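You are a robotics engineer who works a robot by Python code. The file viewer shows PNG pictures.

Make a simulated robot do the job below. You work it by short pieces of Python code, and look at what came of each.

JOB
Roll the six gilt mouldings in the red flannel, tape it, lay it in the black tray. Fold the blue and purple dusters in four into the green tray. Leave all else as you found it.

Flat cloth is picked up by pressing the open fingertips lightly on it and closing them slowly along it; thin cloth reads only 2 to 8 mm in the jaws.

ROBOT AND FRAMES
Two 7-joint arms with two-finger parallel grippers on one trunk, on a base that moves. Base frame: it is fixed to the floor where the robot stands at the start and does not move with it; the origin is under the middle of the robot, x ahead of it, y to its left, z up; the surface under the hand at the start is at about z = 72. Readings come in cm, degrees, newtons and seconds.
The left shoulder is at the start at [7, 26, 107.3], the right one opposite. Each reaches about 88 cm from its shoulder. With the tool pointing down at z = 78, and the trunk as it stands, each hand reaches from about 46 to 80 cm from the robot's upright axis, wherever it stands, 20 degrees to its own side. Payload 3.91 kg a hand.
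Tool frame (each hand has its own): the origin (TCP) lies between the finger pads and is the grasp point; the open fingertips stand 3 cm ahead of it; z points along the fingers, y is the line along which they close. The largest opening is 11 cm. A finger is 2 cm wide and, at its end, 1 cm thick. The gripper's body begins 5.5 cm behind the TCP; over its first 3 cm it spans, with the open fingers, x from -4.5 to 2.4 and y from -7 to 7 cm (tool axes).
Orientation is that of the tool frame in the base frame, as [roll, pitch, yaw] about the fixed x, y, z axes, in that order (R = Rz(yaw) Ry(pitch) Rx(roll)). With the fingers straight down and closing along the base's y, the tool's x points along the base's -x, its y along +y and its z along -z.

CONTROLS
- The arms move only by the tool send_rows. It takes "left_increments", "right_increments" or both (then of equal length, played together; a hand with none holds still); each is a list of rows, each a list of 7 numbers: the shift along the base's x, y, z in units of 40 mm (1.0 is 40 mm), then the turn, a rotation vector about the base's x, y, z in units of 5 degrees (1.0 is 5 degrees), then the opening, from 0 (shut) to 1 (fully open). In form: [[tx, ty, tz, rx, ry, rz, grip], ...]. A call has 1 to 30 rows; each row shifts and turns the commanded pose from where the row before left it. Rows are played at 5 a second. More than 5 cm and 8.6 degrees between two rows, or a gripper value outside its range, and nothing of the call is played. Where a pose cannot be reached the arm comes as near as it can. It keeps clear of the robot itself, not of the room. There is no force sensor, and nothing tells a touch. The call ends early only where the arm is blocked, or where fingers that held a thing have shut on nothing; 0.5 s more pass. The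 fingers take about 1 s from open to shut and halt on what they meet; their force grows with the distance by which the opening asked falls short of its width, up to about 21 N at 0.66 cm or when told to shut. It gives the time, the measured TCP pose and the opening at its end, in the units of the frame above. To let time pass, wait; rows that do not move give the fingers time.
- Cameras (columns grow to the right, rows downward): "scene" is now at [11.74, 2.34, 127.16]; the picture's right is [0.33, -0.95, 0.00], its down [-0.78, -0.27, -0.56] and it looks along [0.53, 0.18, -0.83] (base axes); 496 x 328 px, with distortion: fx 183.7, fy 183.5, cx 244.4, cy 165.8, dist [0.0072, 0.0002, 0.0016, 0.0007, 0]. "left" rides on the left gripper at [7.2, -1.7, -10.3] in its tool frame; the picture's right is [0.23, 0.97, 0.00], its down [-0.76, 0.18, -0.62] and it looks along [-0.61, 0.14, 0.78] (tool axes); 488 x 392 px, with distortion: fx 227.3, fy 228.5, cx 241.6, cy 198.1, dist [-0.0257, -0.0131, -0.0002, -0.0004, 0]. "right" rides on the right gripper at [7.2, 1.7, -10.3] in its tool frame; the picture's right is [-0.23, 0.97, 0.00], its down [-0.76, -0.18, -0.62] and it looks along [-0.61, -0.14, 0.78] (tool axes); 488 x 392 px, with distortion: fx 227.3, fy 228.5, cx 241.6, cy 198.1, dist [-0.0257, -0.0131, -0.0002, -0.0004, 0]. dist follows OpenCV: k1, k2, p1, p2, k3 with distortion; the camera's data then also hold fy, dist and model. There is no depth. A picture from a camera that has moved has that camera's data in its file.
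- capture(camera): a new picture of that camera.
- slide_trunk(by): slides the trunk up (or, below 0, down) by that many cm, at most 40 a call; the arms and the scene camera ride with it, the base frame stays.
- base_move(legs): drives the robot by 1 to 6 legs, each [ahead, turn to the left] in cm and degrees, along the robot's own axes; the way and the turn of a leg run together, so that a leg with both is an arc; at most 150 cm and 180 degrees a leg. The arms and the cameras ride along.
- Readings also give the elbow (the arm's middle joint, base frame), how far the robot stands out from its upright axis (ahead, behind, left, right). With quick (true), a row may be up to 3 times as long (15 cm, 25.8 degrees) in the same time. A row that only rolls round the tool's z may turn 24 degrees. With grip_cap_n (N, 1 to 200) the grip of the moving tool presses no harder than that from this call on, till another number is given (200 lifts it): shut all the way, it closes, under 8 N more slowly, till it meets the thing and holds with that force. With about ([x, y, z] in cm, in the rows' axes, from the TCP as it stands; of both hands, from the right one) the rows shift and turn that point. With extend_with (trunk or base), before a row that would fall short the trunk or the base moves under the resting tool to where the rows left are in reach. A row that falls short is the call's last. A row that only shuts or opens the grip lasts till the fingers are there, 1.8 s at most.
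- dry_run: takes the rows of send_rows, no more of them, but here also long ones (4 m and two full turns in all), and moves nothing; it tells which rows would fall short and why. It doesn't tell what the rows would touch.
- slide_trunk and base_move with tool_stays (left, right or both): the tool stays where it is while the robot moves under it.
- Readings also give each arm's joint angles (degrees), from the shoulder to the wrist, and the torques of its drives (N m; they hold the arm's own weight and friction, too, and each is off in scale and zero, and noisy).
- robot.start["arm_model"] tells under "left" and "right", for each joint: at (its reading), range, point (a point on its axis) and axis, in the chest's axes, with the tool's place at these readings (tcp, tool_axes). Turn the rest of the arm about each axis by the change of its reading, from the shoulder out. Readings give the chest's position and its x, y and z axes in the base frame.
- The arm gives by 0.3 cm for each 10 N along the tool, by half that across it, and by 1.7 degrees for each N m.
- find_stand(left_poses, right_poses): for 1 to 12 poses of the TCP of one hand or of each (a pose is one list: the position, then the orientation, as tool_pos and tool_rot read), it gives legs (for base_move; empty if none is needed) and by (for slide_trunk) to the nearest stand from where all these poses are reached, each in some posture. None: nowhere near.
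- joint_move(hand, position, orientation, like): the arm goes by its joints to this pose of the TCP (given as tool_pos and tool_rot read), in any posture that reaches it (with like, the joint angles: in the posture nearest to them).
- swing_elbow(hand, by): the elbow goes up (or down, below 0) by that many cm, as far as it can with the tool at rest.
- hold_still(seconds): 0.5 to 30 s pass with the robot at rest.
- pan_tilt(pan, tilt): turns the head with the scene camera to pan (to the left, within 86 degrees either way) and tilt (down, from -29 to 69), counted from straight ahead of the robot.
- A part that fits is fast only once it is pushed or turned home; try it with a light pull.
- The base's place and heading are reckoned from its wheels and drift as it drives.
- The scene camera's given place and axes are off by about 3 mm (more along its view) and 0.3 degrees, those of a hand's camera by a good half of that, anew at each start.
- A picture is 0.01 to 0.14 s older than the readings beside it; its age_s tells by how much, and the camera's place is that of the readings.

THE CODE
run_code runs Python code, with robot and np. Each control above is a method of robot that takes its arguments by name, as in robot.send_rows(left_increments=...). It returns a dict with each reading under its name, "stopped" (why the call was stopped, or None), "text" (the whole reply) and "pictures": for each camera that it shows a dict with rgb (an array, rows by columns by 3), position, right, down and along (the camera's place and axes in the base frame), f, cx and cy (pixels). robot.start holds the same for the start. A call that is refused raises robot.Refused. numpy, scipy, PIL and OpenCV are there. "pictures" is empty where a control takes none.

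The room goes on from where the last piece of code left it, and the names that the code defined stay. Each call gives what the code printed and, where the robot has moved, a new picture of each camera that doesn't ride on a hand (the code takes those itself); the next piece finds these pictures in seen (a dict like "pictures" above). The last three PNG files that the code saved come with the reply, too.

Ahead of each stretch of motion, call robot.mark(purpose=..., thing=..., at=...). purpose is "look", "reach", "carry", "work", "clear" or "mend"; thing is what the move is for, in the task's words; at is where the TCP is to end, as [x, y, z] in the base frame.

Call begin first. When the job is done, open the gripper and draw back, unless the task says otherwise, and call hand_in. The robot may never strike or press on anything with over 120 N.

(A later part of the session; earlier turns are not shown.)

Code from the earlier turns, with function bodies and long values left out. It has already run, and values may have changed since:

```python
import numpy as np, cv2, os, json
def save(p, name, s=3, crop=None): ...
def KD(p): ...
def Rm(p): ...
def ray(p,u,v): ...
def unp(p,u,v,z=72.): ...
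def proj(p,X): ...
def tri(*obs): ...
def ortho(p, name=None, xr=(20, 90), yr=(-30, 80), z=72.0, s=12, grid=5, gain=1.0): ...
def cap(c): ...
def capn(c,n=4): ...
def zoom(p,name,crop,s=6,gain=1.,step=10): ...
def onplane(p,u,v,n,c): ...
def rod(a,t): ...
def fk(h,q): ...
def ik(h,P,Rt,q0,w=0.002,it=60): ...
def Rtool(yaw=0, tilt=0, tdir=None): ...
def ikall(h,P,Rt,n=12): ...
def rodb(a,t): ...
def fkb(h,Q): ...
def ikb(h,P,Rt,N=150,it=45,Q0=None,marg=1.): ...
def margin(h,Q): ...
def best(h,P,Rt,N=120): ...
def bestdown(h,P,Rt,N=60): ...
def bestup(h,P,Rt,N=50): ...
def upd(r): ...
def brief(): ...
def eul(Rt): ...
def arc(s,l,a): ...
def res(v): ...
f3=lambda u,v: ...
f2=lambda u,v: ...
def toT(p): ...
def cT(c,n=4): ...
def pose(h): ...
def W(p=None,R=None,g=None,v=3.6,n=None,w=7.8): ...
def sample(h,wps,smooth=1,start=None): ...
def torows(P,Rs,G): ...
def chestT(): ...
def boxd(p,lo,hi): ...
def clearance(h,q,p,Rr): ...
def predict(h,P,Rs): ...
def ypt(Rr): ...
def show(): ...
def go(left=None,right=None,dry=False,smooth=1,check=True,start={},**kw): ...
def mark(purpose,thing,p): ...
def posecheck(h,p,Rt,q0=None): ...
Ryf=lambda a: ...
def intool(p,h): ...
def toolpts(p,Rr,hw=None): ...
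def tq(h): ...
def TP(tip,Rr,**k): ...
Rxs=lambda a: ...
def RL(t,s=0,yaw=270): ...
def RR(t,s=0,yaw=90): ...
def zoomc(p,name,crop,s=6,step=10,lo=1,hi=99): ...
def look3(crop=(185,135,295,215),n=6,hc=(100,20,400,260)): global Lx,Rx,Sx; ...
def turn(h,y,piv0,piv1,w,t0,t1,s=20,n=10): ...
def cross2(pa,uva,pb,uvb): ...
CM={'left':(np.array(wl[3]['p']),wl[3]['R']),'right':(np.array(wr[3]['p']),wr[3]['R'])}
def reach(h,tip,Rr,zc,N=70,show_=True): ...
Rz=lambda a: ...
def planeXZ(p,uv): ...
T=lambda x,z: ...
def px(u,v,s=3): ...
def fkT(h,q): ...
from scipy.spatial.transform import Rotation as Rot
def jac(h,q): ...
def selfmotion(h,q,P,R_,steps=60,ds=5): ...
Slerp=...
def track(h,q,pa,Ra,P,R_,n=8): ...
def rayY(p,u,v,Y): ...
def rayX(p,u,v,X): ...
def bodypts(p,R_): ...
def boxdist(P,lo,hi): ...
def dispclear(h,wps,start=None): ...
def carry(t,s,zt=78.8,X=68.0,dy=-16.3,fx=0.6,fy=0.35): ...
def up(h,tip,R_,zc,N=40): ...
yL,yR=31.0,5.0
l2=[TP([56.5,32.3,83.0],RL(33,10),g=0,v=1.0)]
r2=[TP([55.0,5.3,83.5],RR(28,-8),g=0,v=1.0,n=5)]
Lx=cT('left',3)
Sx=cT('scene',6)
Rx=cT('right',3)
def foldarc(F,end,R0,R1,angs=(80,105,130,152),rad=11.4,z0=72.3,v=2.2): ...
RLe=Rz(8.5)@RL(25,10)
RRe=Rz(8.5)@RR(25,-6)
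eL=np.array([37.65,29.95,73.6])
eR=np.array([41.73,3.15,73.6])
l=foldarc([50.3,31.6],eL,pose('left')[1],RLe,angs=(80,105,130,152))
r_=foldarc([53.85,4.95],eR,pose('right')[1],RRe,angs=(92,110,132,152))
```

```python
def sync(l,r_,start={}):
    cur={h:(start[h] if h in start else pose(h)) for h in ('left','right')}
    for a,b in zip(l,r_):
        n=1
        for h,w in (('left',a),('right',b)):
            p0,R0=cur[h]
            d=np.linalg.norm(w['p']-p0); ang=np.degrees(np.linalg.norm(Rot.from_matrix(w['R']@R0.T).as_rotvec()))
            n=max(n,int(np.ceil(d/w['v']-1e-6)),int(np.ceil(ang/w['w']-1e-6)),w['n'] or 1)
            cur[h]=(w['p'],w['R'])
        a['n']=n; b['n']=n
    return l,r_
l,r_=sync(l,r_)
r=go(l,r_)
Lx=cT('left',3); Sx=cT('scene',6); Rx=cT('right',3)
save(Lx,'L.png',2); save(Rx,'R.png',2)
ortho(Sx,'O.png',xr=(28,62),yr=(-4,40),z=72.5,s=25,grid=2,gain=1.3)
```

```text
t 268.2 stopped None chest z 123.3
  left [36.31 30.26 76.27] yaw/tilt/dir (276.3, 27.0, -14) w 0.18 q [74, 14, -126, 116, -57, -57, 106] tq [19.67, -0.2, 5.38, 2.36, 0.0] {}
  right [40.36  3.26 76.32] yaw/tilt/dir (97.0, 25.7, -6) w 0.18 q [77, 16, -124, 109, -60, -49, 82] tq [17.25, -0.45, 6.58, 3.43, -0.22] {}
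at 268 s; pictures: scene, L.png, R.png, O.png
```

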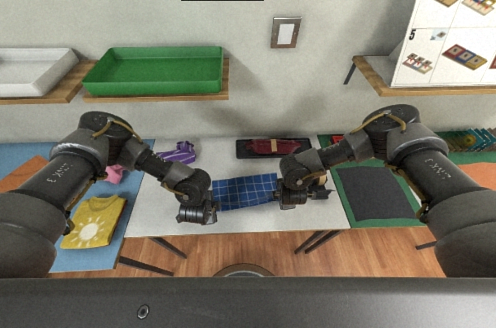

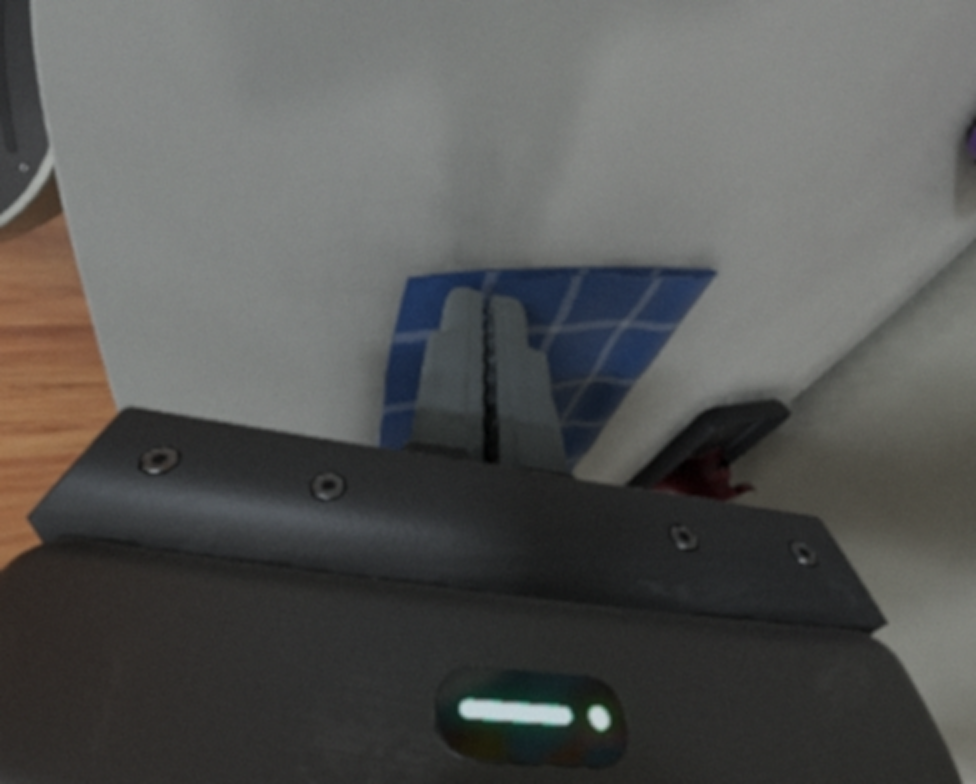

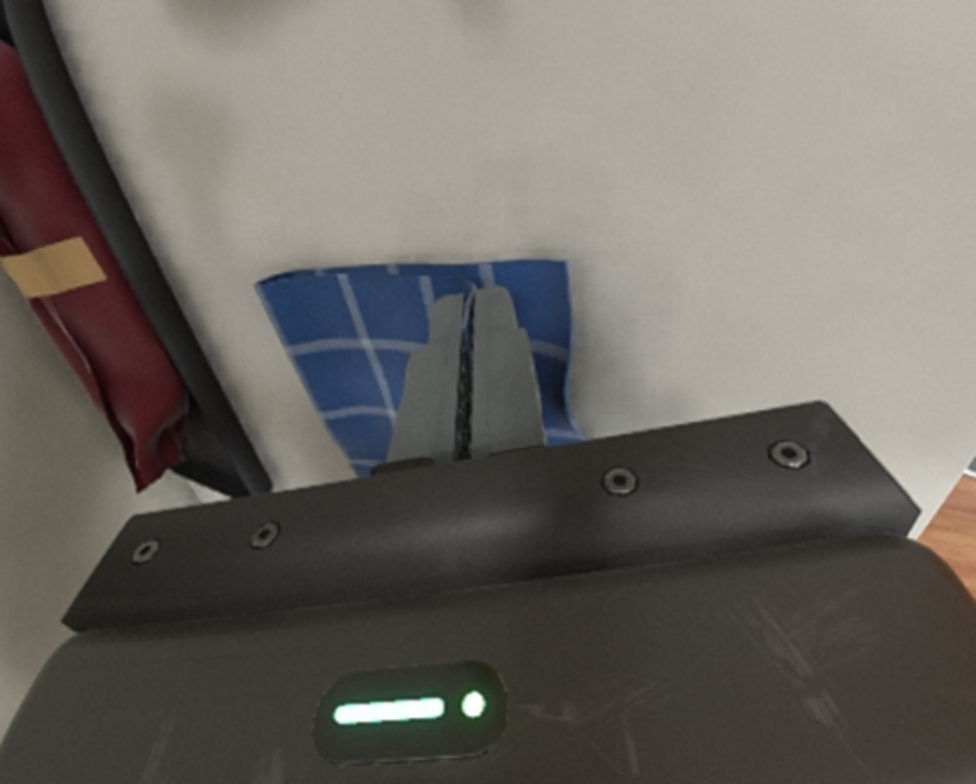

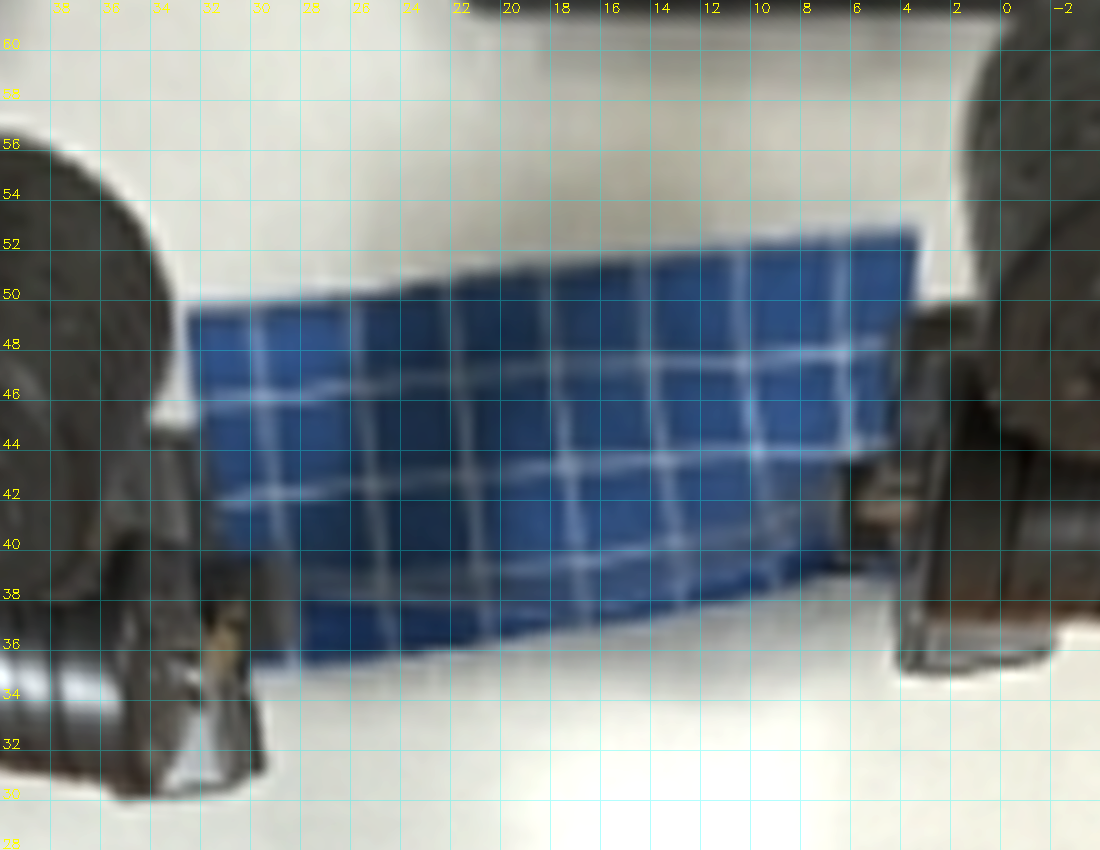

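```python
Lx=cT('left',8); Rx=cT('right',8)
zoom(Lx,'L.png',(185,120,365,240),s=7,gain=2.3); zoom(Rx,'R.png',(120,115,300,240),s=7,gain=1.6)
print('R bottom corner',unp(Rx,283.5,130,72.3).round(1),'b1',unp(Rx,243,132,72.3).round(1),'b2',unp(Rx,196,133.5,72.3).round(1),'b3',unp(Rx,159.5,135.5,72.3).round(1))
for z in (72.6,73.0,73.4): print(z,'t2',unp(Rx,212.5,138.5,z).round(1),'t3',unp(Rx,171.5,137.5,z).round(1),'fold',unp(Rx,127.5,142.5,z).round(1))
print('L corner',unp(Lx,204,139,72.3).round(1),[unp(Lx,u,v,72.5).round(1) for u,v in ((245,136.5),(292,135),(328,134.5),(357,135))])
```

```text
R bottom corner [39.3  1.3 72.3] b1 [42.1  1.6 72.3] b2 [46.1  2.  72.3] b3 [50.   2.5 72.3]
72.6 t2 [44.4  2.1 72.6] t3 [48.4  2.4 72.6] fold [54.   3.3 72.6]
73.0 t2 [44.1  2.  73. ] t3 [48.   2.2 73. ] fold [53.5  3.1 73. ]
73.4 t2 [43.9  1.8 73.4] t3 [47.5  2.  73.4] fold [52.9  2.9 73.4]
L corner [35.3 30.5 72.3] [array([38. , 31.1, 72.5]), array([41.8, 31.6, 72.5]), array([45.5, 32. , 72.5]), array([49.1, 32.4, 72.5])]
at 268 s; pictures: L.png, R.png
```

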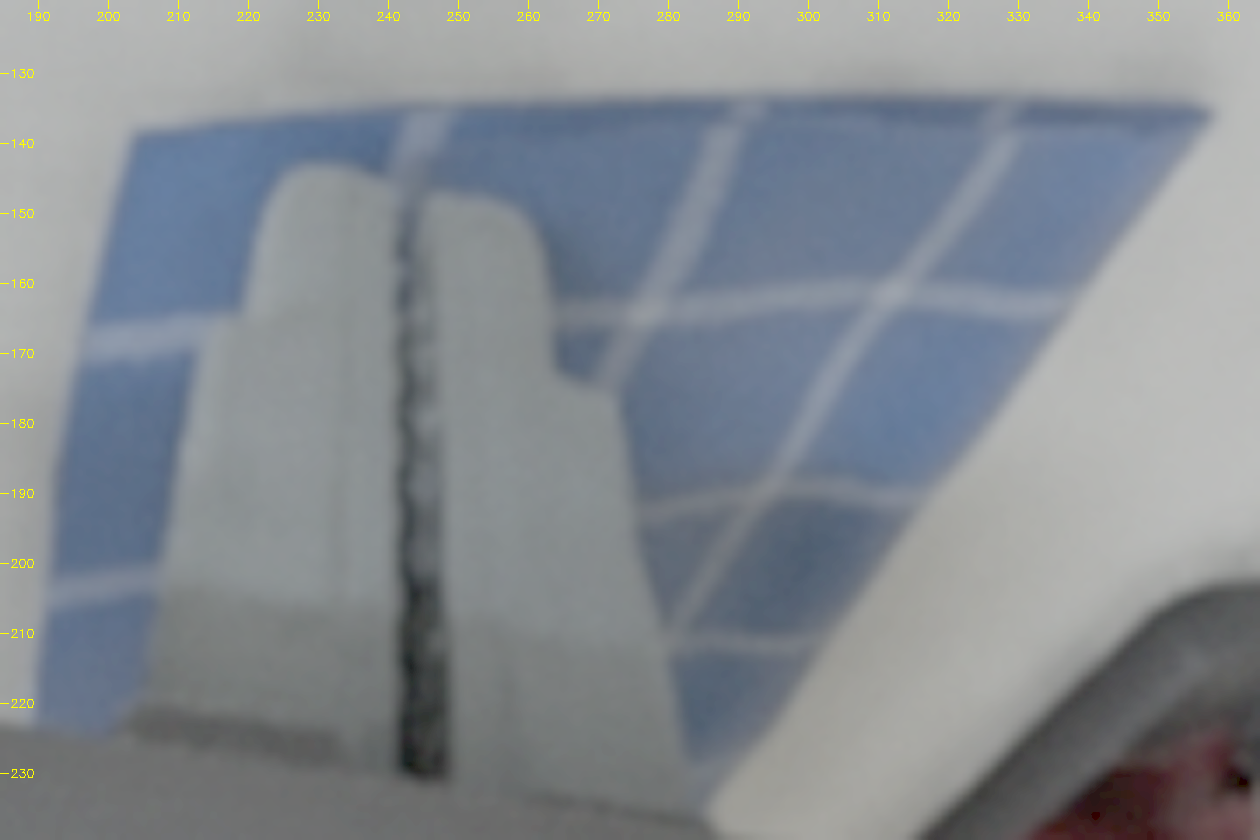

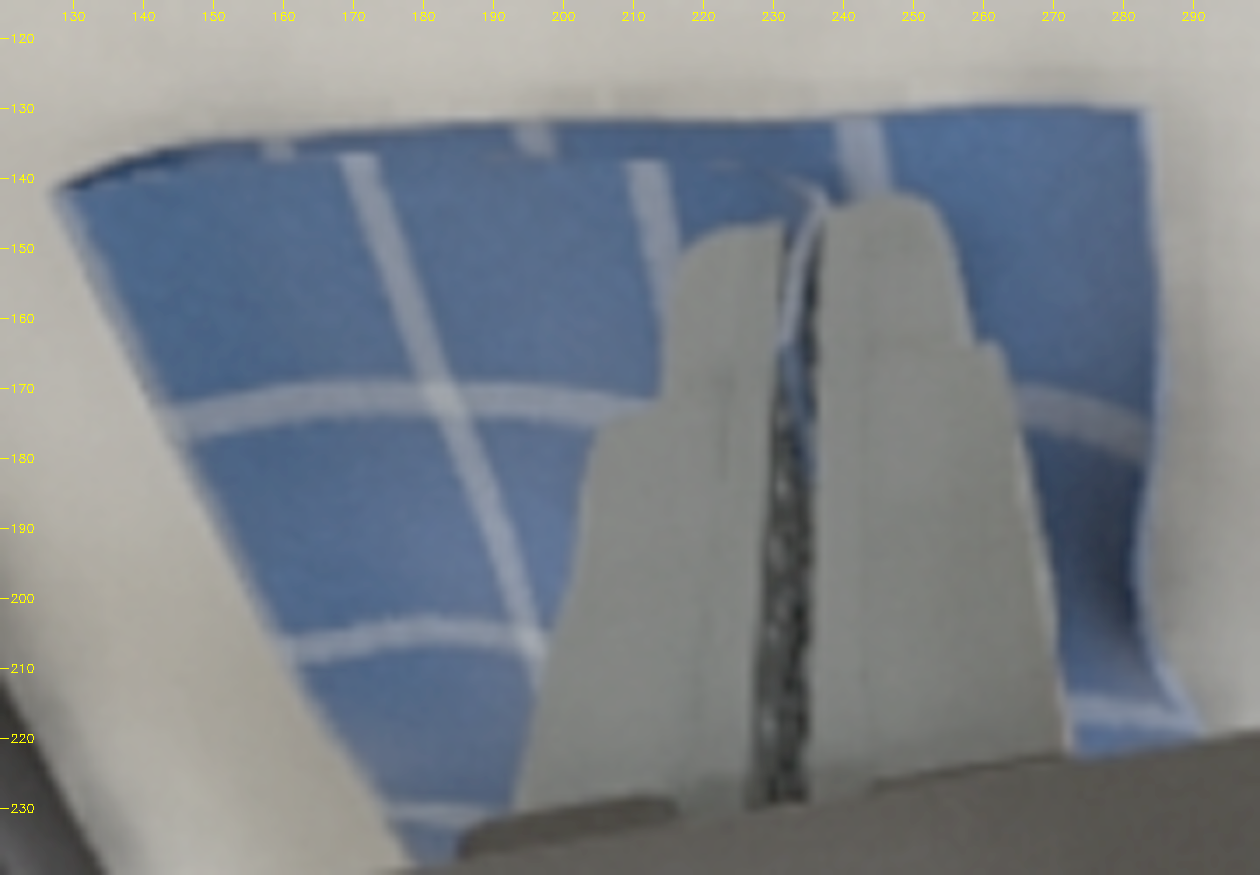

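```python
u=np.array([0.989,0.148,0]); w_=np.array([-0.148,0.989,0])
eR2=eR+1.45*u-0.15*w_; eR2[2]=73.2; eL2=eL.copy(); eL2[2]=73.2
r=go([TP(eL,RLe,g=0,n=3),TP(eL2,RLe,g=0,n=3)],[TP(eR+2.3*u+[0,0,1.8],RRe,g=0,n=3),TP(eR2,RRe,g=0,n=3)])
Rx=cT('right',4); zoom(Rx,'R0.png',(120,115,330,240),s=5,gain=1.6)
```

```text
t 269.8 stopped None chest z 123.3
  left [36.36 30.24 75.93] yaw/tilt/dir (276.3, 27.0, -14) w 0.18 q [74, 14, -126, 116, -56, -57, 104] tq [19.36, -0.42, 5.58, 2.4, -0.11] {}
  right [41.95  3.39 75.96] yaw/tilt/dir (97.0, 25.7, -5) w 0.18 q [77, 16, -123, 106, -57, -48, 78] tq [16.4, -0.06, 6.52, 2.72, 0.0] {}
at 270 s; pictures: scene, R0.png
```

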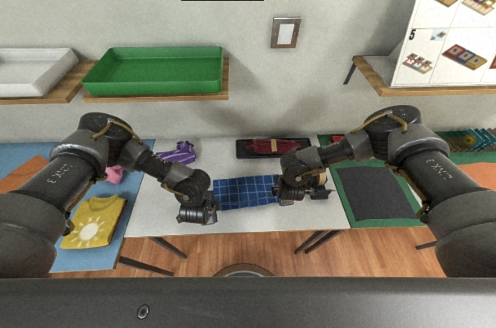

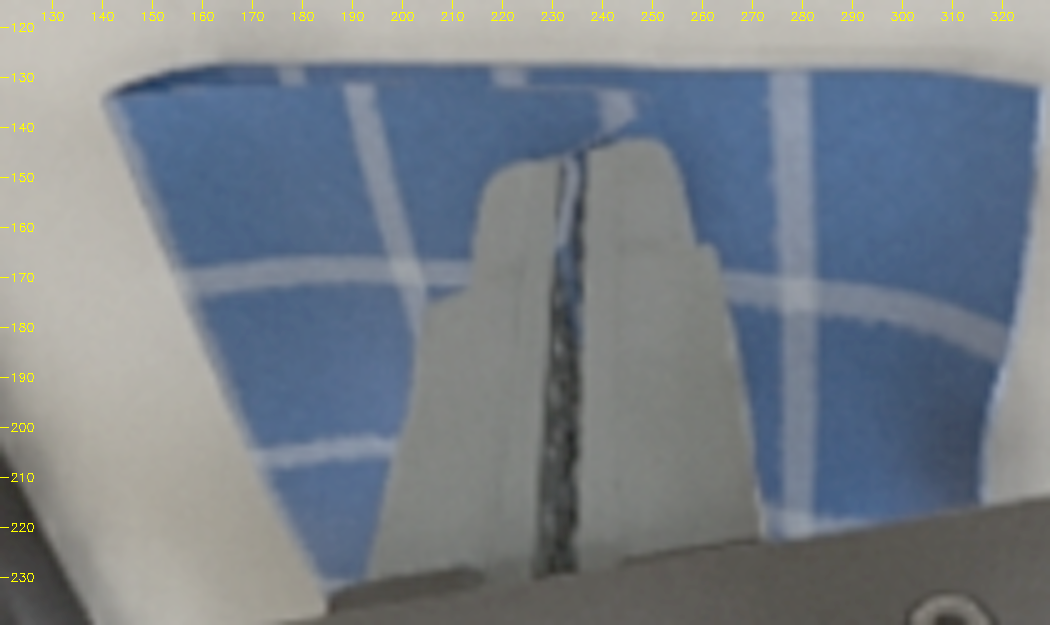

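```python
mark('mend','blue duster (re-lay the first fold)',[41.9,3.4,76])
def arcpt(F,a,rad,z0=72.3): 
    xy=np.array(F)+u[:2]*rad*np.cos(np.radians(a)); return np.array([xy[0],xy[1],z0+rad*np.sin(np.radians(a))])
FL=[50.3,31.65]; FR=[54.0,4.9]
eR2=eR+1.5*u-0.15*w_; eR2[2]=73.2
l=[TP(arcpt(FL,145,11.6),RLe,g=0,v=2.5),TP(arcpt(FL,115,11.0),RLe,g=0,v=2.5),TP(arcpt(FL,140,11.2),RLe,g=0,v=2.2),TP(arcpt(FL,160,11.8),RLe,g=0,v=2.0),TP(eL2,RLe,g=0,v=1.2)]
r_=[TP(arcpt(FR,130,10.2),RRe,g=0,v=2.5),TP(arcpt(FR,82,9.3),RRe,g=0,v=2.5),TP(arcpt(FR,125,9.3),RRe,g=0,v=2.2),TP(arcpt(FR,155,10.0),RRe,g=0,v=2.0),TP(eR2,RRe,g=0,v=1.2)]
print([round(float(np.linalg.norm((a['p']+3*a['R'][:,2])-(b['p']+3*b['R'][:,2]))),1) for a,b in zip(l,r_)])
r_[1]['p']=r_[1]['p']+0.8*w_; r_[2]['p']=r_[2]['p']+0.3*w_
print([round(float(np.linalg.norm((a['p']+3*a['R'][:,2])-(b['p']+3*b['R'][:,2]))),1) for a,b in zip(l,r_)])
l,r_=sync(l,r_); go(l,r_,dry=True)
```

```text
[27.2, 27.6, 27.2, 27.1, 27.3]
[27.2, 26.8, 26.9, 27.1, 27.3]
rows {'left': 19, 'right': 19}
 pred left err 0.0 margin 21 {'shelfL': 7.7, 'table': 6.0} q [74, 14, -126, 116, -56, -57, 104]
 pred right err 0.0 margin 21 {'table': 6.3} q [76, 16, -123, 106, -57, -48, 78]
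every row is in reach
at 270 s; pictures: scene
```

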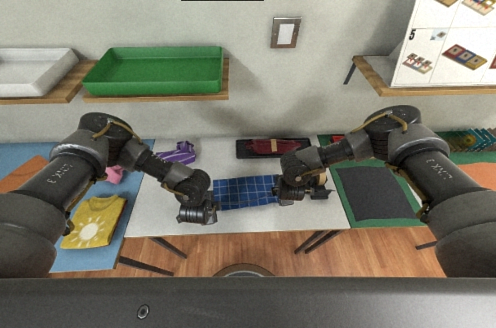

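```python
r=go(l,r_)
Lx=cT('left',4); Rx=cT('right',4); Sx=cT('scene',4)
zoom(Lx,'L.png',(175,115,385,240),s=5,gain=2.3); zoom(Rx,'R.png',(120,115,340,240),s=5,gain=1.6)
ortho(Sx,'O.png',xr=(28,62),yr=(-4,40),z=72.5,s=22,grid=2,gain=1.3)
```

```text
t 274.1 stopped None chest z 123.28
  left [36.33 30.32 75.89] yaw/tilt/dir (276.3, 26.5, -14) w 0.18 q [74, 15, -125, 116, -56, -57, 103] tq [19.57, -0.27, 5.61, 2.64, 0.03] {}
  right [41.95  3.28 75.85] yaw/tilt/dir (97.5, 25.6, -5) w 0.18 q [77, 16, -123, 106, -57, -48, 77] tq [16.51, -0.12, 6.67, 2.59, 0.08] {}
at 274 s; pictures: scene, L.png, R.png, O.png
```

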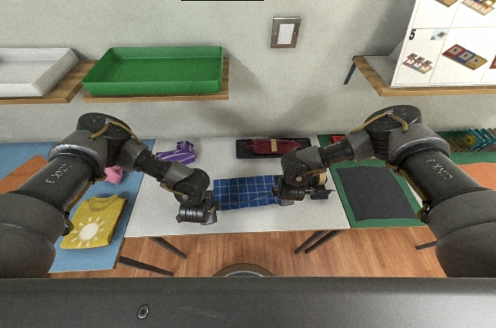

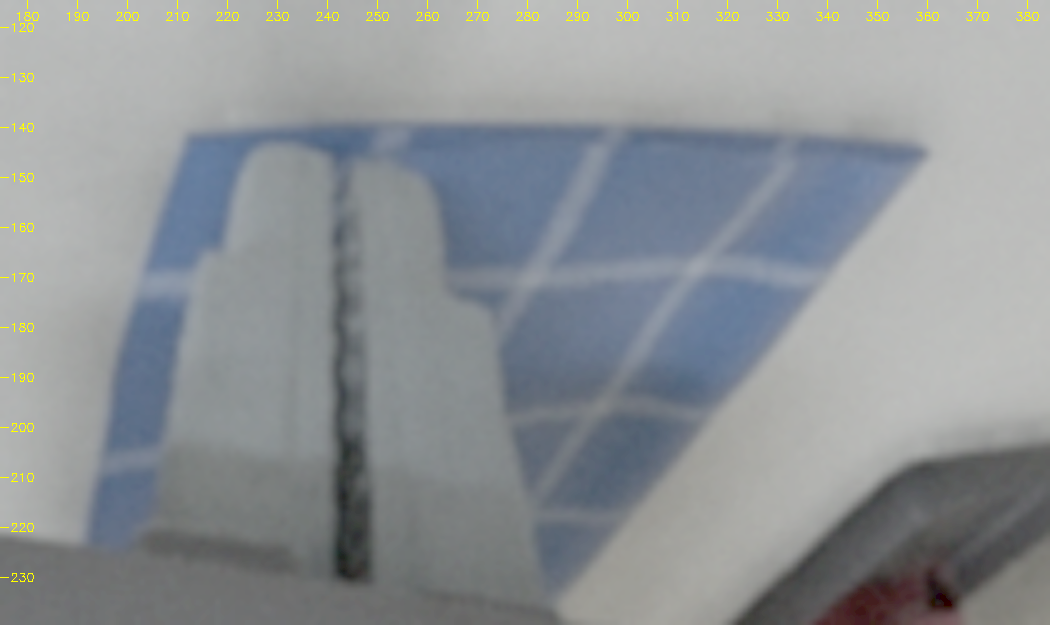

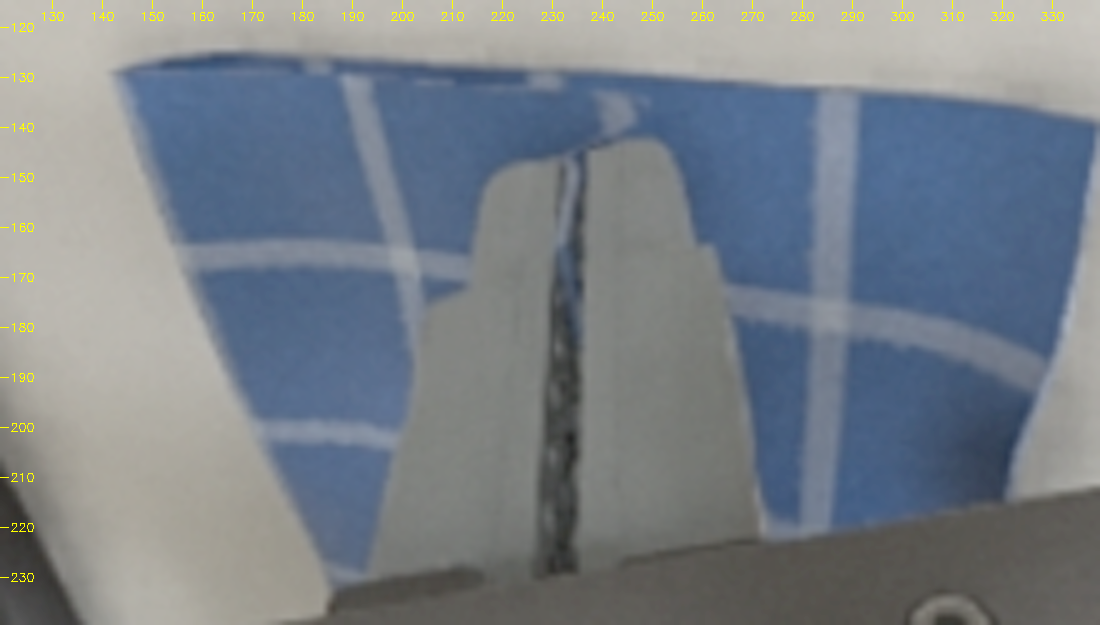

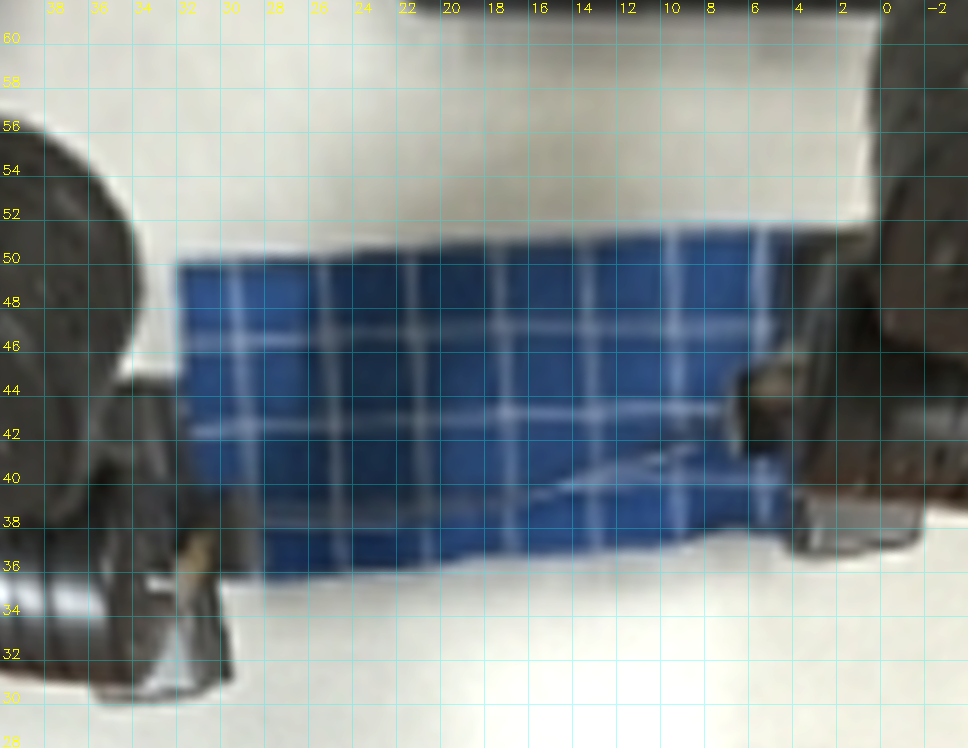

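```python
print('R bottom corner',unp(Rx,338,140,72.3).round(1),'b1',unp(Rx,287,133,72.3).round(1),'b2',unp(Rx,228,130,72.3).round(1),'b3',unp(Rx,183,127,72.3).round(1))
for z in (72.6,73.0): print(z,'t2',unp(Rx,242,134,z).round(1),'t3',unp(Rx,190,130,z).round(1),'fold',unp(Rx,143,129,z).round(1))
print('L corner',unp(Lx,212,141.5,72.3).round(1),[unp(Lx,u_,v,72.5).round(1) for u_,v in ((253,141),(297,141),(333,142.5),(360,145))])
```

```text
R bottom corner [37.6  1.4 72.3] b1 [40.5  1.3 72.3] b2 [44.5  1.4 72.3] b3 [48.3  1.5 72.3]
72.6 t2 [43.3  1.5 72.6] t3 [47.5  1.5 72.6] fold [52.3  1.8 72.6]
73.0 t2 [43.1  1.3 73. ] t3 [47.2  1.4 73. ] fold [51.8  1.6 73. ]
L corner [35.7 30.7 72.3] [array([38.4, 31.1, 72.5]), array([42.2, 31.5, 72.5]), array([46.1, 31.7, 72.5]), array([49.8, 31.7, 72.5])]
at 274 s; pictures: none, as the robot has not moved
```

```python
eR3=np.array([41.1,2.9,73.25])
r=go(None,[TP(eR3,RRe,g=0,v=0.8)])
mark('clear','blue duster',[34,32,82])
l=[TP(eL2+[0,0,0.25],RLe,g=2.0,n=2),TP(eL2+[-2.2,1.6,1.6],RLe,g=2.2,n=3),TP(eL2+[-1,2.5,8],RL(12,10),g=3,n=3)]
r_=[TP(eR3+[0,0,0.25],RRe,g=2.0,n=2),TP(eR3+[-2.4,-1.8,1.6],RRe,g=2.2,n=3),TP(eR3+[-2,-2.5,9],RR(12,6),g=3,n=3)]
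l,r_=sync(l,r_); print(dispclear('right',r_))
r=go(l,r_)
Lx=cT('left',4); Rx=cT('right',4); Sx=cT('scene',6)
zoom(Lx,'L.png',(150,20,380,240),s=4,gain=2.3); zoom(Rx,'R.png',(110,20,340,240),s=4,gain=1.6)
ortho(Sx,'O.png',xr=(28,58),yr=(-4,38),z=72.5,s=26,grid=2,gain=1.3)
```

```text
t 275.3 stopped None chest z 123.28
  left [36.34 30.32 75.88] yaw/tilt/dir (276.2, 26.5, -14) w 0.18 q [74, 15, -125, 116, -56, -57, 103] tq [19.23, -0.51, 5.45, 2.51, 0.03] {}
  right [39.83  3.03 75.91] yaw/tilt/dir (97.0, 25.7, -6) w 0.18 q [76, 16, -124, 109, -60, -50, 82] tq [15.98, -0.87, 6.69, 2.98, -0.26] {}
4.8
t 277.6 stopped None chest z 123.3
  left [36.02 33.01 84.09] yaw/tilt/dir (269.0, 15.5, -40) w 3.0 q [86, 25, -119, 126, -57, -34, 94] tq [19.56, -0.79, 5.92, 1.57, 0.25] {}
  right [38.52  0.23 85.24] yaw/tilt/dir (90.9, 13.0, 28) w 3.0 q [88, 30, -116, 121, -60, -26, 83] tq [16.03, -0.77, 7.19, 2.2, 0.26] {}
at 278 s; pictures: scene, L.png, R.png, O.png
```

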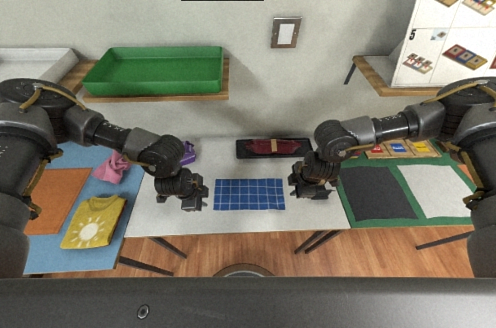

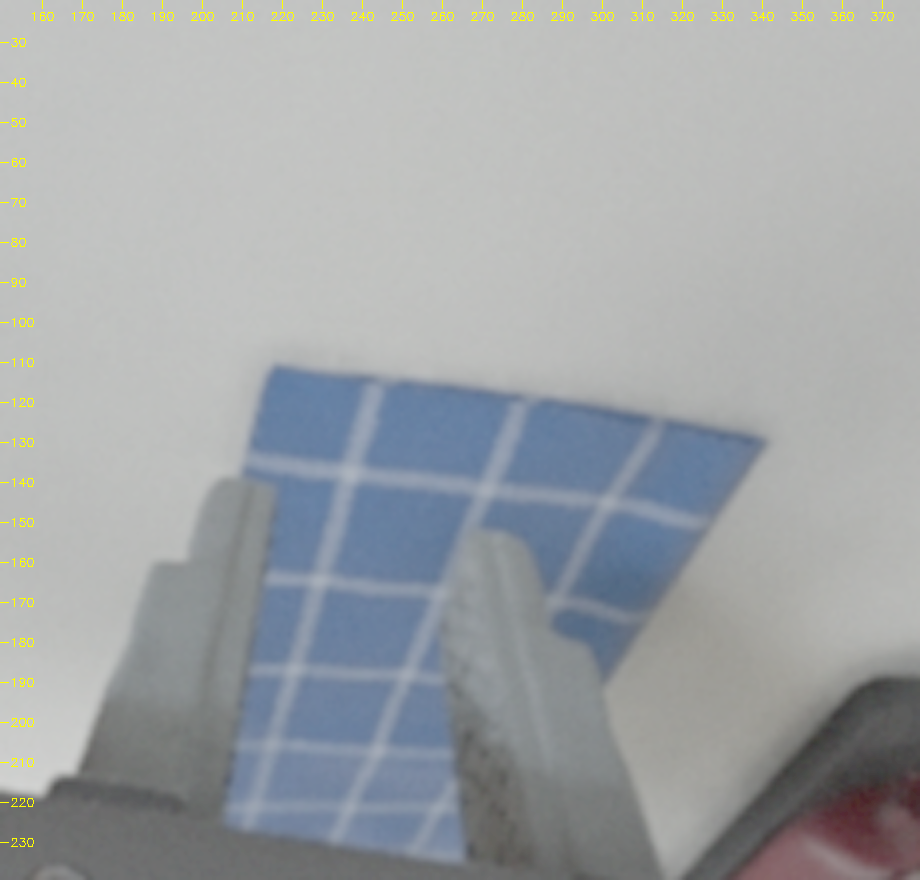

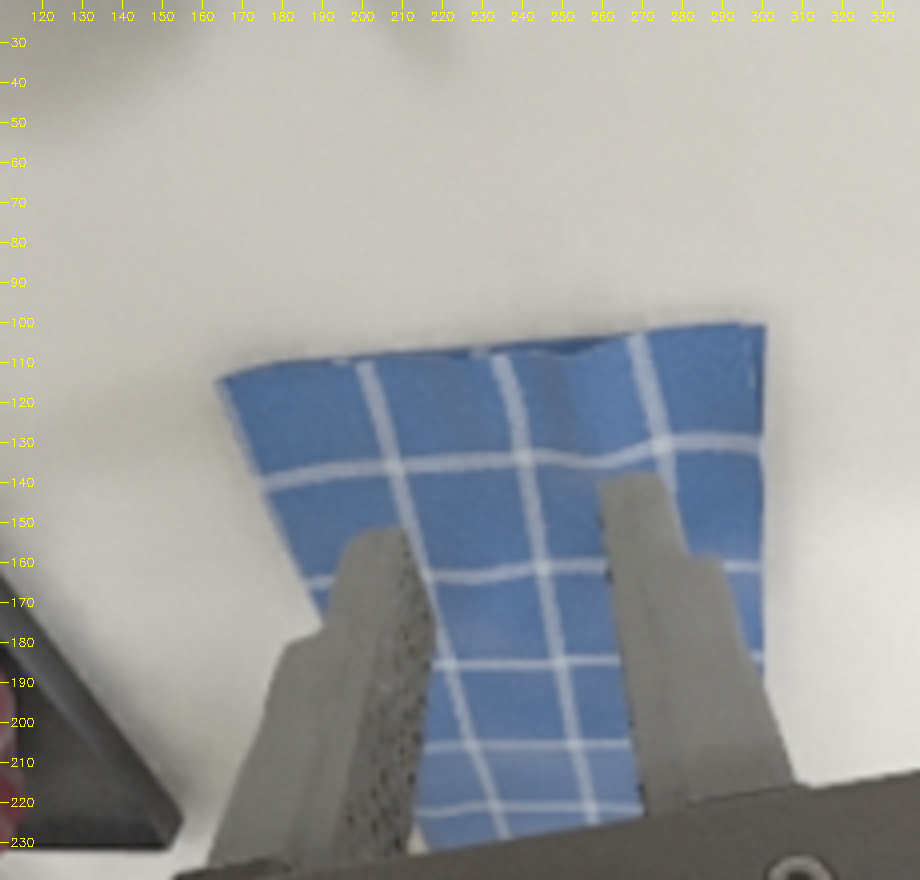

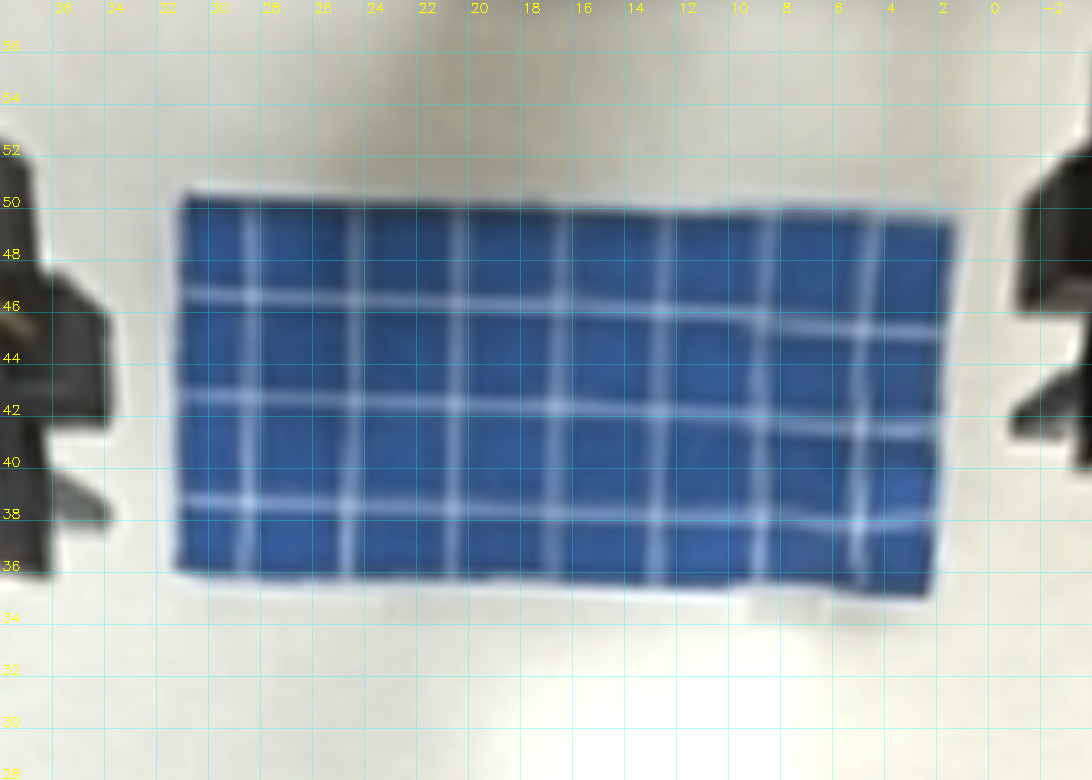

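```python
print('R end',[unp(Rx,a,b,72.3).round(1) for a,b in ((300.5,100.5),(235,106.5),(164,114.5))])
print('L end',[unp(Lx,a,b,72.3).round(1) for a,b in ((218,111),(281,119),(341,130))])
Rp=Rz(-2.5)@RL(0,-2,yaw=180)
print(Rp.round(2))
E=np.array([42.4,1.5,0]); ax=np.array([0.03,1,0])   # edge middle, inward direction
c0=E+ax*1.05
l=[TP([40,20,82],RL(4,4,yaw=225),g=3.1),TP(c0+[0,0,77],Rp,g=3.1)]
r_=[TP([35,-10,92],RR(6,25),g=3),TP([36,-16,96],RR(0,35),g=3)]
l,r_=sync(l,r_)
l2=[TP(c0+[0,0,72],Rp,g=3.1,v=1.5),TP([42.8,14,84],Rz(-2)@RL(0,12,yaw=180),g=0),TP([43.2,29,73.5],Rz(-2)@RL(0,32,yaw=180),g=0)]
go(l+l2,r_,dry=True); print(dispclear('right',r_),dispclear('left',l+l2))
```

```text
R end [array([35.4,  1.3, 72.3]), array([41.8,  1. , 72.3]), array([50. ,  0.7, 72.3])]
L end [array([36.3, 30.9, 72.3]), array([42.9, 30.9, 72.3]), array([50.6, 30.6, 72.3])]
[[ 1.   -0.04  0.  ]
 [-0.04 -1.    0.03]
 [-0.   -0.03 -1.  ]]
rows {'left': 28, 'right': 13}
 pred left err 3.3 margin 2 {'shelfL': 2.9, 'tray': 4.4, 'table': 5.7} q [52, 34, -77, 91, -55, -9, -48]
 pred right err 0.0 margin 15 {} q [102, 73, -110, 114, -57, 26, 43]
left hand would fall short: row 12, 13, 14, 15, 16 (row 12: joint 2 at its end (1 is at the shoulder); short by 0.6 cm and 1.0 degrees; another posture of the arm reaches the last pose; with extend_with the robot looks for a place from which the rows are in reach)
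6.1 4.2
at 278 s; pictures: scene
```

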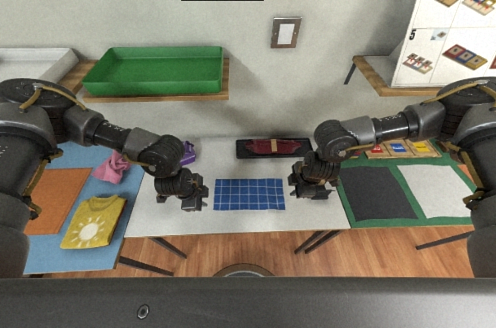

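```python
Rp=Rz(-2.5)@RR(0,2,yaw=180)
print(Rp.round(2))
E=np.array([42.5,1.15,0]); c0=E+ax*1.05
r_=[TP(c0+[-1,-0.5,79],RR(4,3,yaw=140),g=3.1),TP(c0+[0,0,76],Rp,g=3.1)]
l=[TP([39,40,85],RL(6,22),g=3),TP([41,45,86],RL(0,35),g=3)]
l,r_=sync(l,r_)
for s in (0,-10):
    r2=[TP(c0+[0,0,72],Rp,g=3.1,v=1.5),TP([42.8,14,84],Rz(-2)@RR(0,0,yaw=180),g=0),TP([43.2,29,73.5],Rz(-2)@RR(0,s,yaw=180),g=0)]
    go(l,r_+r2,dry=True); print(dispclear('right',r_+r2))
```

```text
[[ 1.   -0.04  0.  ]
 [-0.04 -1.    0.03]
 [-0.   -0.03 -1.  ]]
rows {'left': 12, 'right': 26}
 pred left err 0.0 margin 17 {} q [87, 61, -114, 111, -38, 12, 51]
 pred right err 0.0 margin 2 {'shelfL': 5.9} q [68, -21, -100, 45, -74, -13, -24]
every row is in reach
3.8
rows {'left': 12, 'right': 26}
 pred left err 0.0 margin 17 {} q [87, 61, -114, 111, -38, 12, 51]
 pred right err 2.7 margin 2 {'shelfL': 5.2, 'tray': 7.4} q [62, -21, -85, 42, -82, -32, -29]
right hand would fall short: row 25, 26 (row 25: joint 2 at its end (1 is at the shoulder); short by 0.4 cm and 0.0 degrees; no clear posture reaches the last pose from here; it does with the tool turned by [15.0, 1.0, 0.0] degrees about the base axes; with extend_with the robot looks for a place from which the rows are in reach)
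3.8
at 278 s; pictures: scene
```

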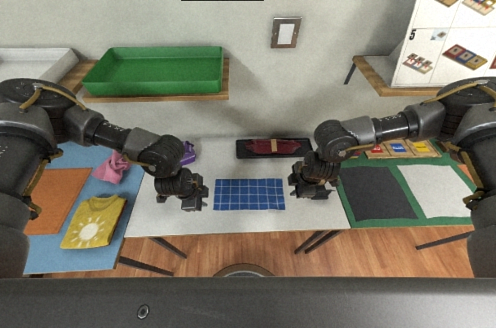

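```python
mark('reach','blue duster (right end, both layers)',[42.5,2.1,75])
r_[-1]=TP(c0+[0,0,74.5],Rp,g=3.1,n=r_[-1]['n'])
r=go(l,r_)
Lx=cT('left',3); Rx=cT('right',4); Sx=cT('scene',4)
save(Lx,'L.png',2); zoom(Rx,'R.png',(110,20,370,240),s=4,gain=1.6)
ortho(Rx,'O.png',xr=(32,54),yr=(-6,12),z=72.3,s=40,grid=1,gain=1.5)
```

```text
t 280.4 stopped None chest z 123.32
  left [40.96 46.76 88.5 ] yaw/tilt/dir (270.1, 35.1, -90) w 3.0 q [87, 61, -114, 111, -38, 12, 51] tq [16.87, -0.27, 7.28, 0.99, 0.63] {}
  right [42.52  1.97 77.46] yaw/tilt/dir (177.5, 2.0, 96) w 3.0 q [84, 18, -124, 95, -53, -8, -14] tq [18.53, -0.77, 6.66, 1.29, 0.17] {}
at 280 s; pictures: scene, L.png, R.png, O.png
```

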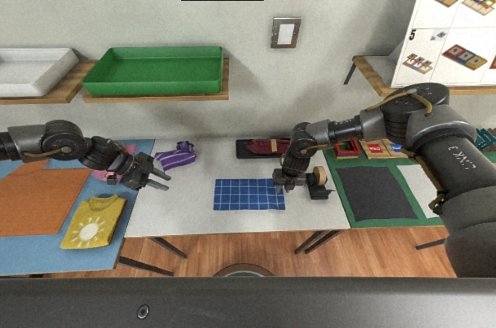

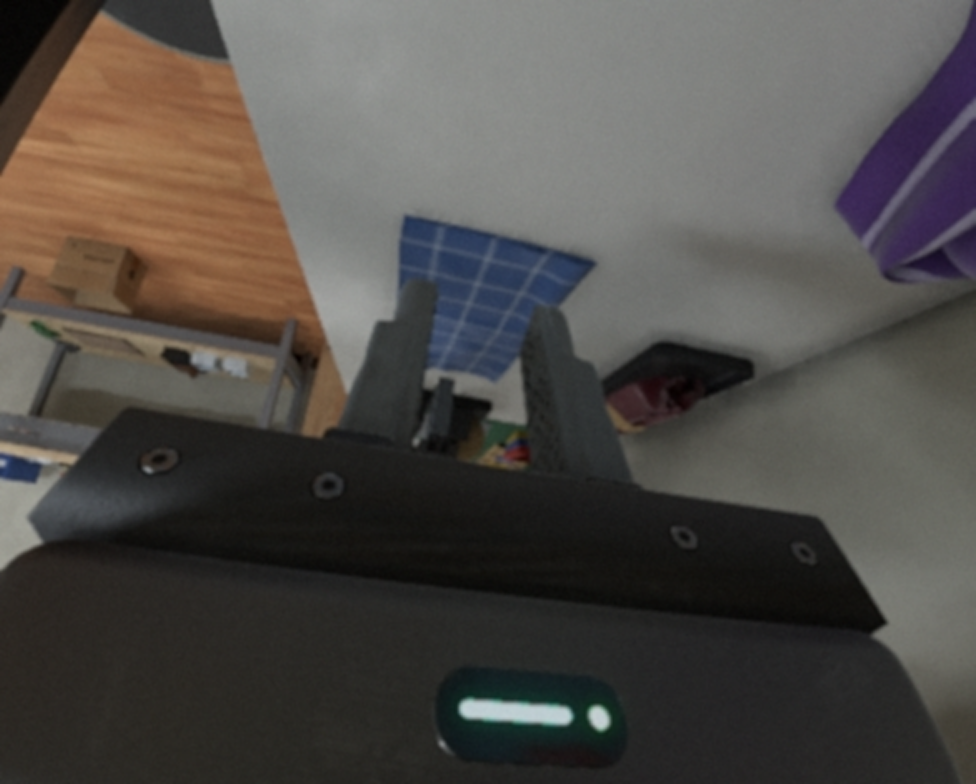

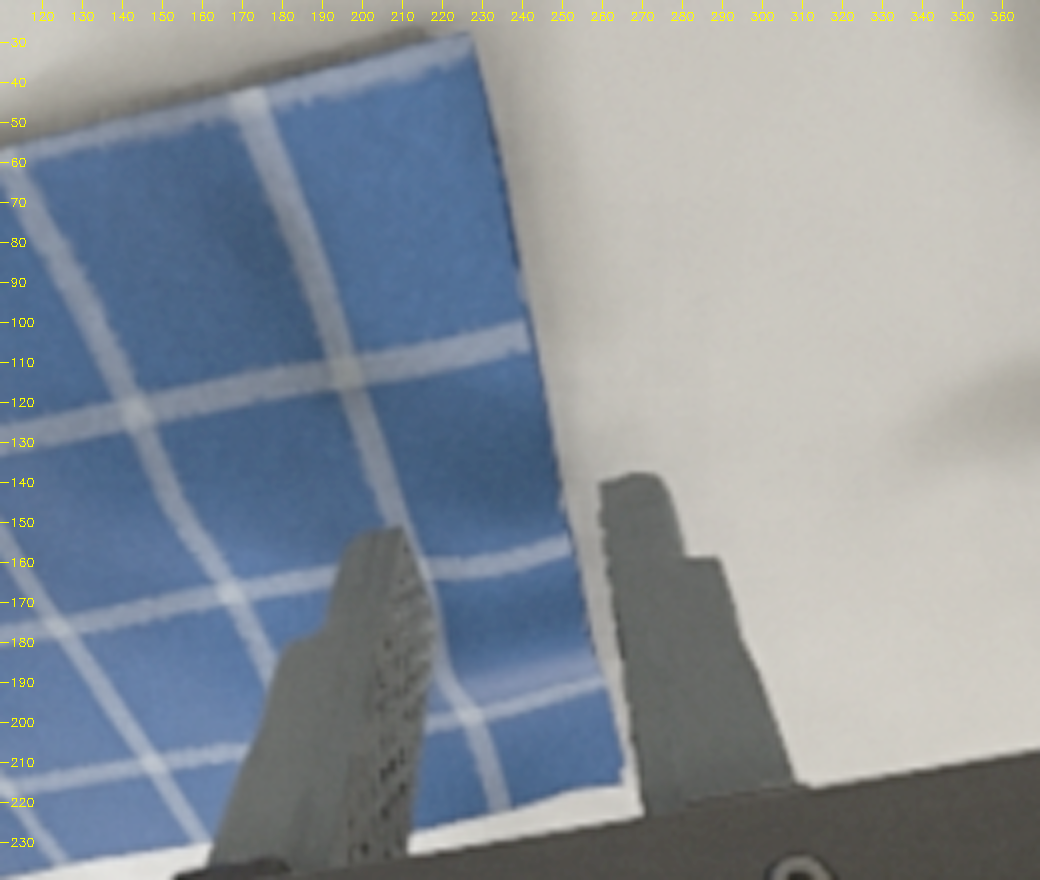

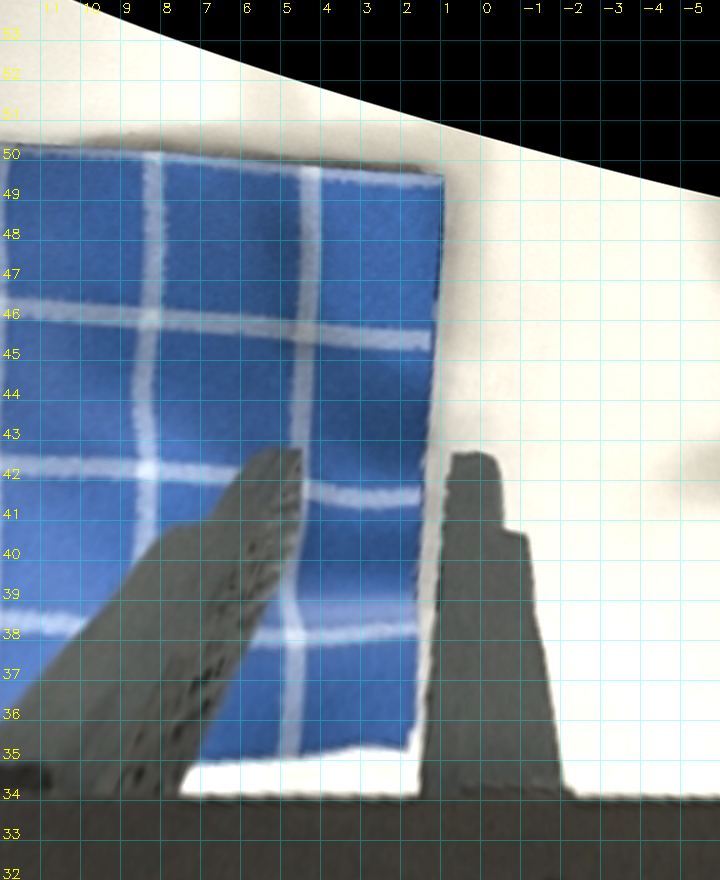

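```python
def pinch(h,edge,inw,R_,depth=2.8,off=0.5,z=71.97,n=8,gend=0.0):
    edge=np.array([edge[0],edge[1],z],float); inw=np.array([inw[0],inw[1],0.0]); inw/=np.linalg.norm(inw)
    g=depth+off; c=edge+inw*(depth-g/2); c1=edge+inw*(depth-0.2)
    wp=[TP(c+[0,0,0.9],R_,g=g,v=2),TP(c,R_,g=g,v=0.6)]
    a=(wp,None) if h=='left' else (None,wp)
    go(*a,smooth=0)
    CM[h]=(c-3*R_[:,2],R_); print('give',(pose(h)[0]-CM[h][0]).round(2))
    wp=[TP(c1,R_,g=0.4,n=n),TP(c1,R_,g=0,n=2)]
    a=(wp,None) if h=='left' else (None,wp)
    go(*a,smooth=0,start={h:CM[h]})
    CM[h]=(c1-3*R_[:,2],R_); return c1
c1=pinch('right',[42.5,1.35],ax,Rp)
Rx=cT('right',3); zoom(Rx,'R0.png',(110,20,370,240),s=4,gain=1.6)
mark('work','blue duster (second fold)',[43.2,29,76.5])
r=go(None,[TP(c1+[0,0.5,4],Rp,g=0,v=1.3)],start={'right':CM['right']})
Lx=cT('left',3); Rx=cT('right',4); Sx=cT('scene',4)
zoom(Rx,'R.png',(110,20,370,240),s=4,gain=1.6)
zoom(Sx,'S.png',(205,160,305,220),s=11,gain=1.5)
```

```text
t 281.3 stopped None chest z 123.33
  left [40.96 46.73 88.5 ] yaw/tilt/dir (270.0, 35.0, -90) w 3.0 q [87, 61, -114, 111, -38, 12, 51] tq [16.41, -0.28, 7.0, 0.26, 0.82] {}
  right [42.58  2.46 75.13] yaw/tilt/dir (177.4, 2.1, 79) w 3.29 q [81, 17, -124, 92, -51, -9, -16] tq [17.15, 0.31, 6.07, 2.08, -0.02] {}
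give [0.05 0.07 0.16]
t 283.7 stopped None chest z 123.32
  left [40.93 46.73 88.5 ] yaw/tilt/dir (270.0, 35.0, -90) w 3.0 q [87, 61, -114, 111, -38, 12, 51] tq [16.47, 0.02, 7.22, 1.03, 0.71] {}
  right [42.58  3.82 75.17] yaw/tilt/dir (177.5, 2.1, 79) w 0.48 q [81, 15, -124, 91, -52, -9, -15] tq [16.75, -0.91, 6.03, 1.2, 0.42] {}
t 285.0 stopped None chest z 123.32
  left [40.96 46.74 88.49] yaw/tilt/dir (270.1, 35.0, -90) w 3.0 q [87, 61, -114, 111, -38, 12, 51] tq [16.4, -0.17, 7.02, 1.22, 0.76] {}
  right [42.51  4.36 78.94] yaw/tilt/dir (177.5, 2.2, 82) w 0.48 q [85, 16, -122, 96, -55, -8, -11] tq [18.66, -0.75, 7.28, 1.37, 0.06] {}
at 285 s; pictures: scene, R0.png, R.png, S.png
```

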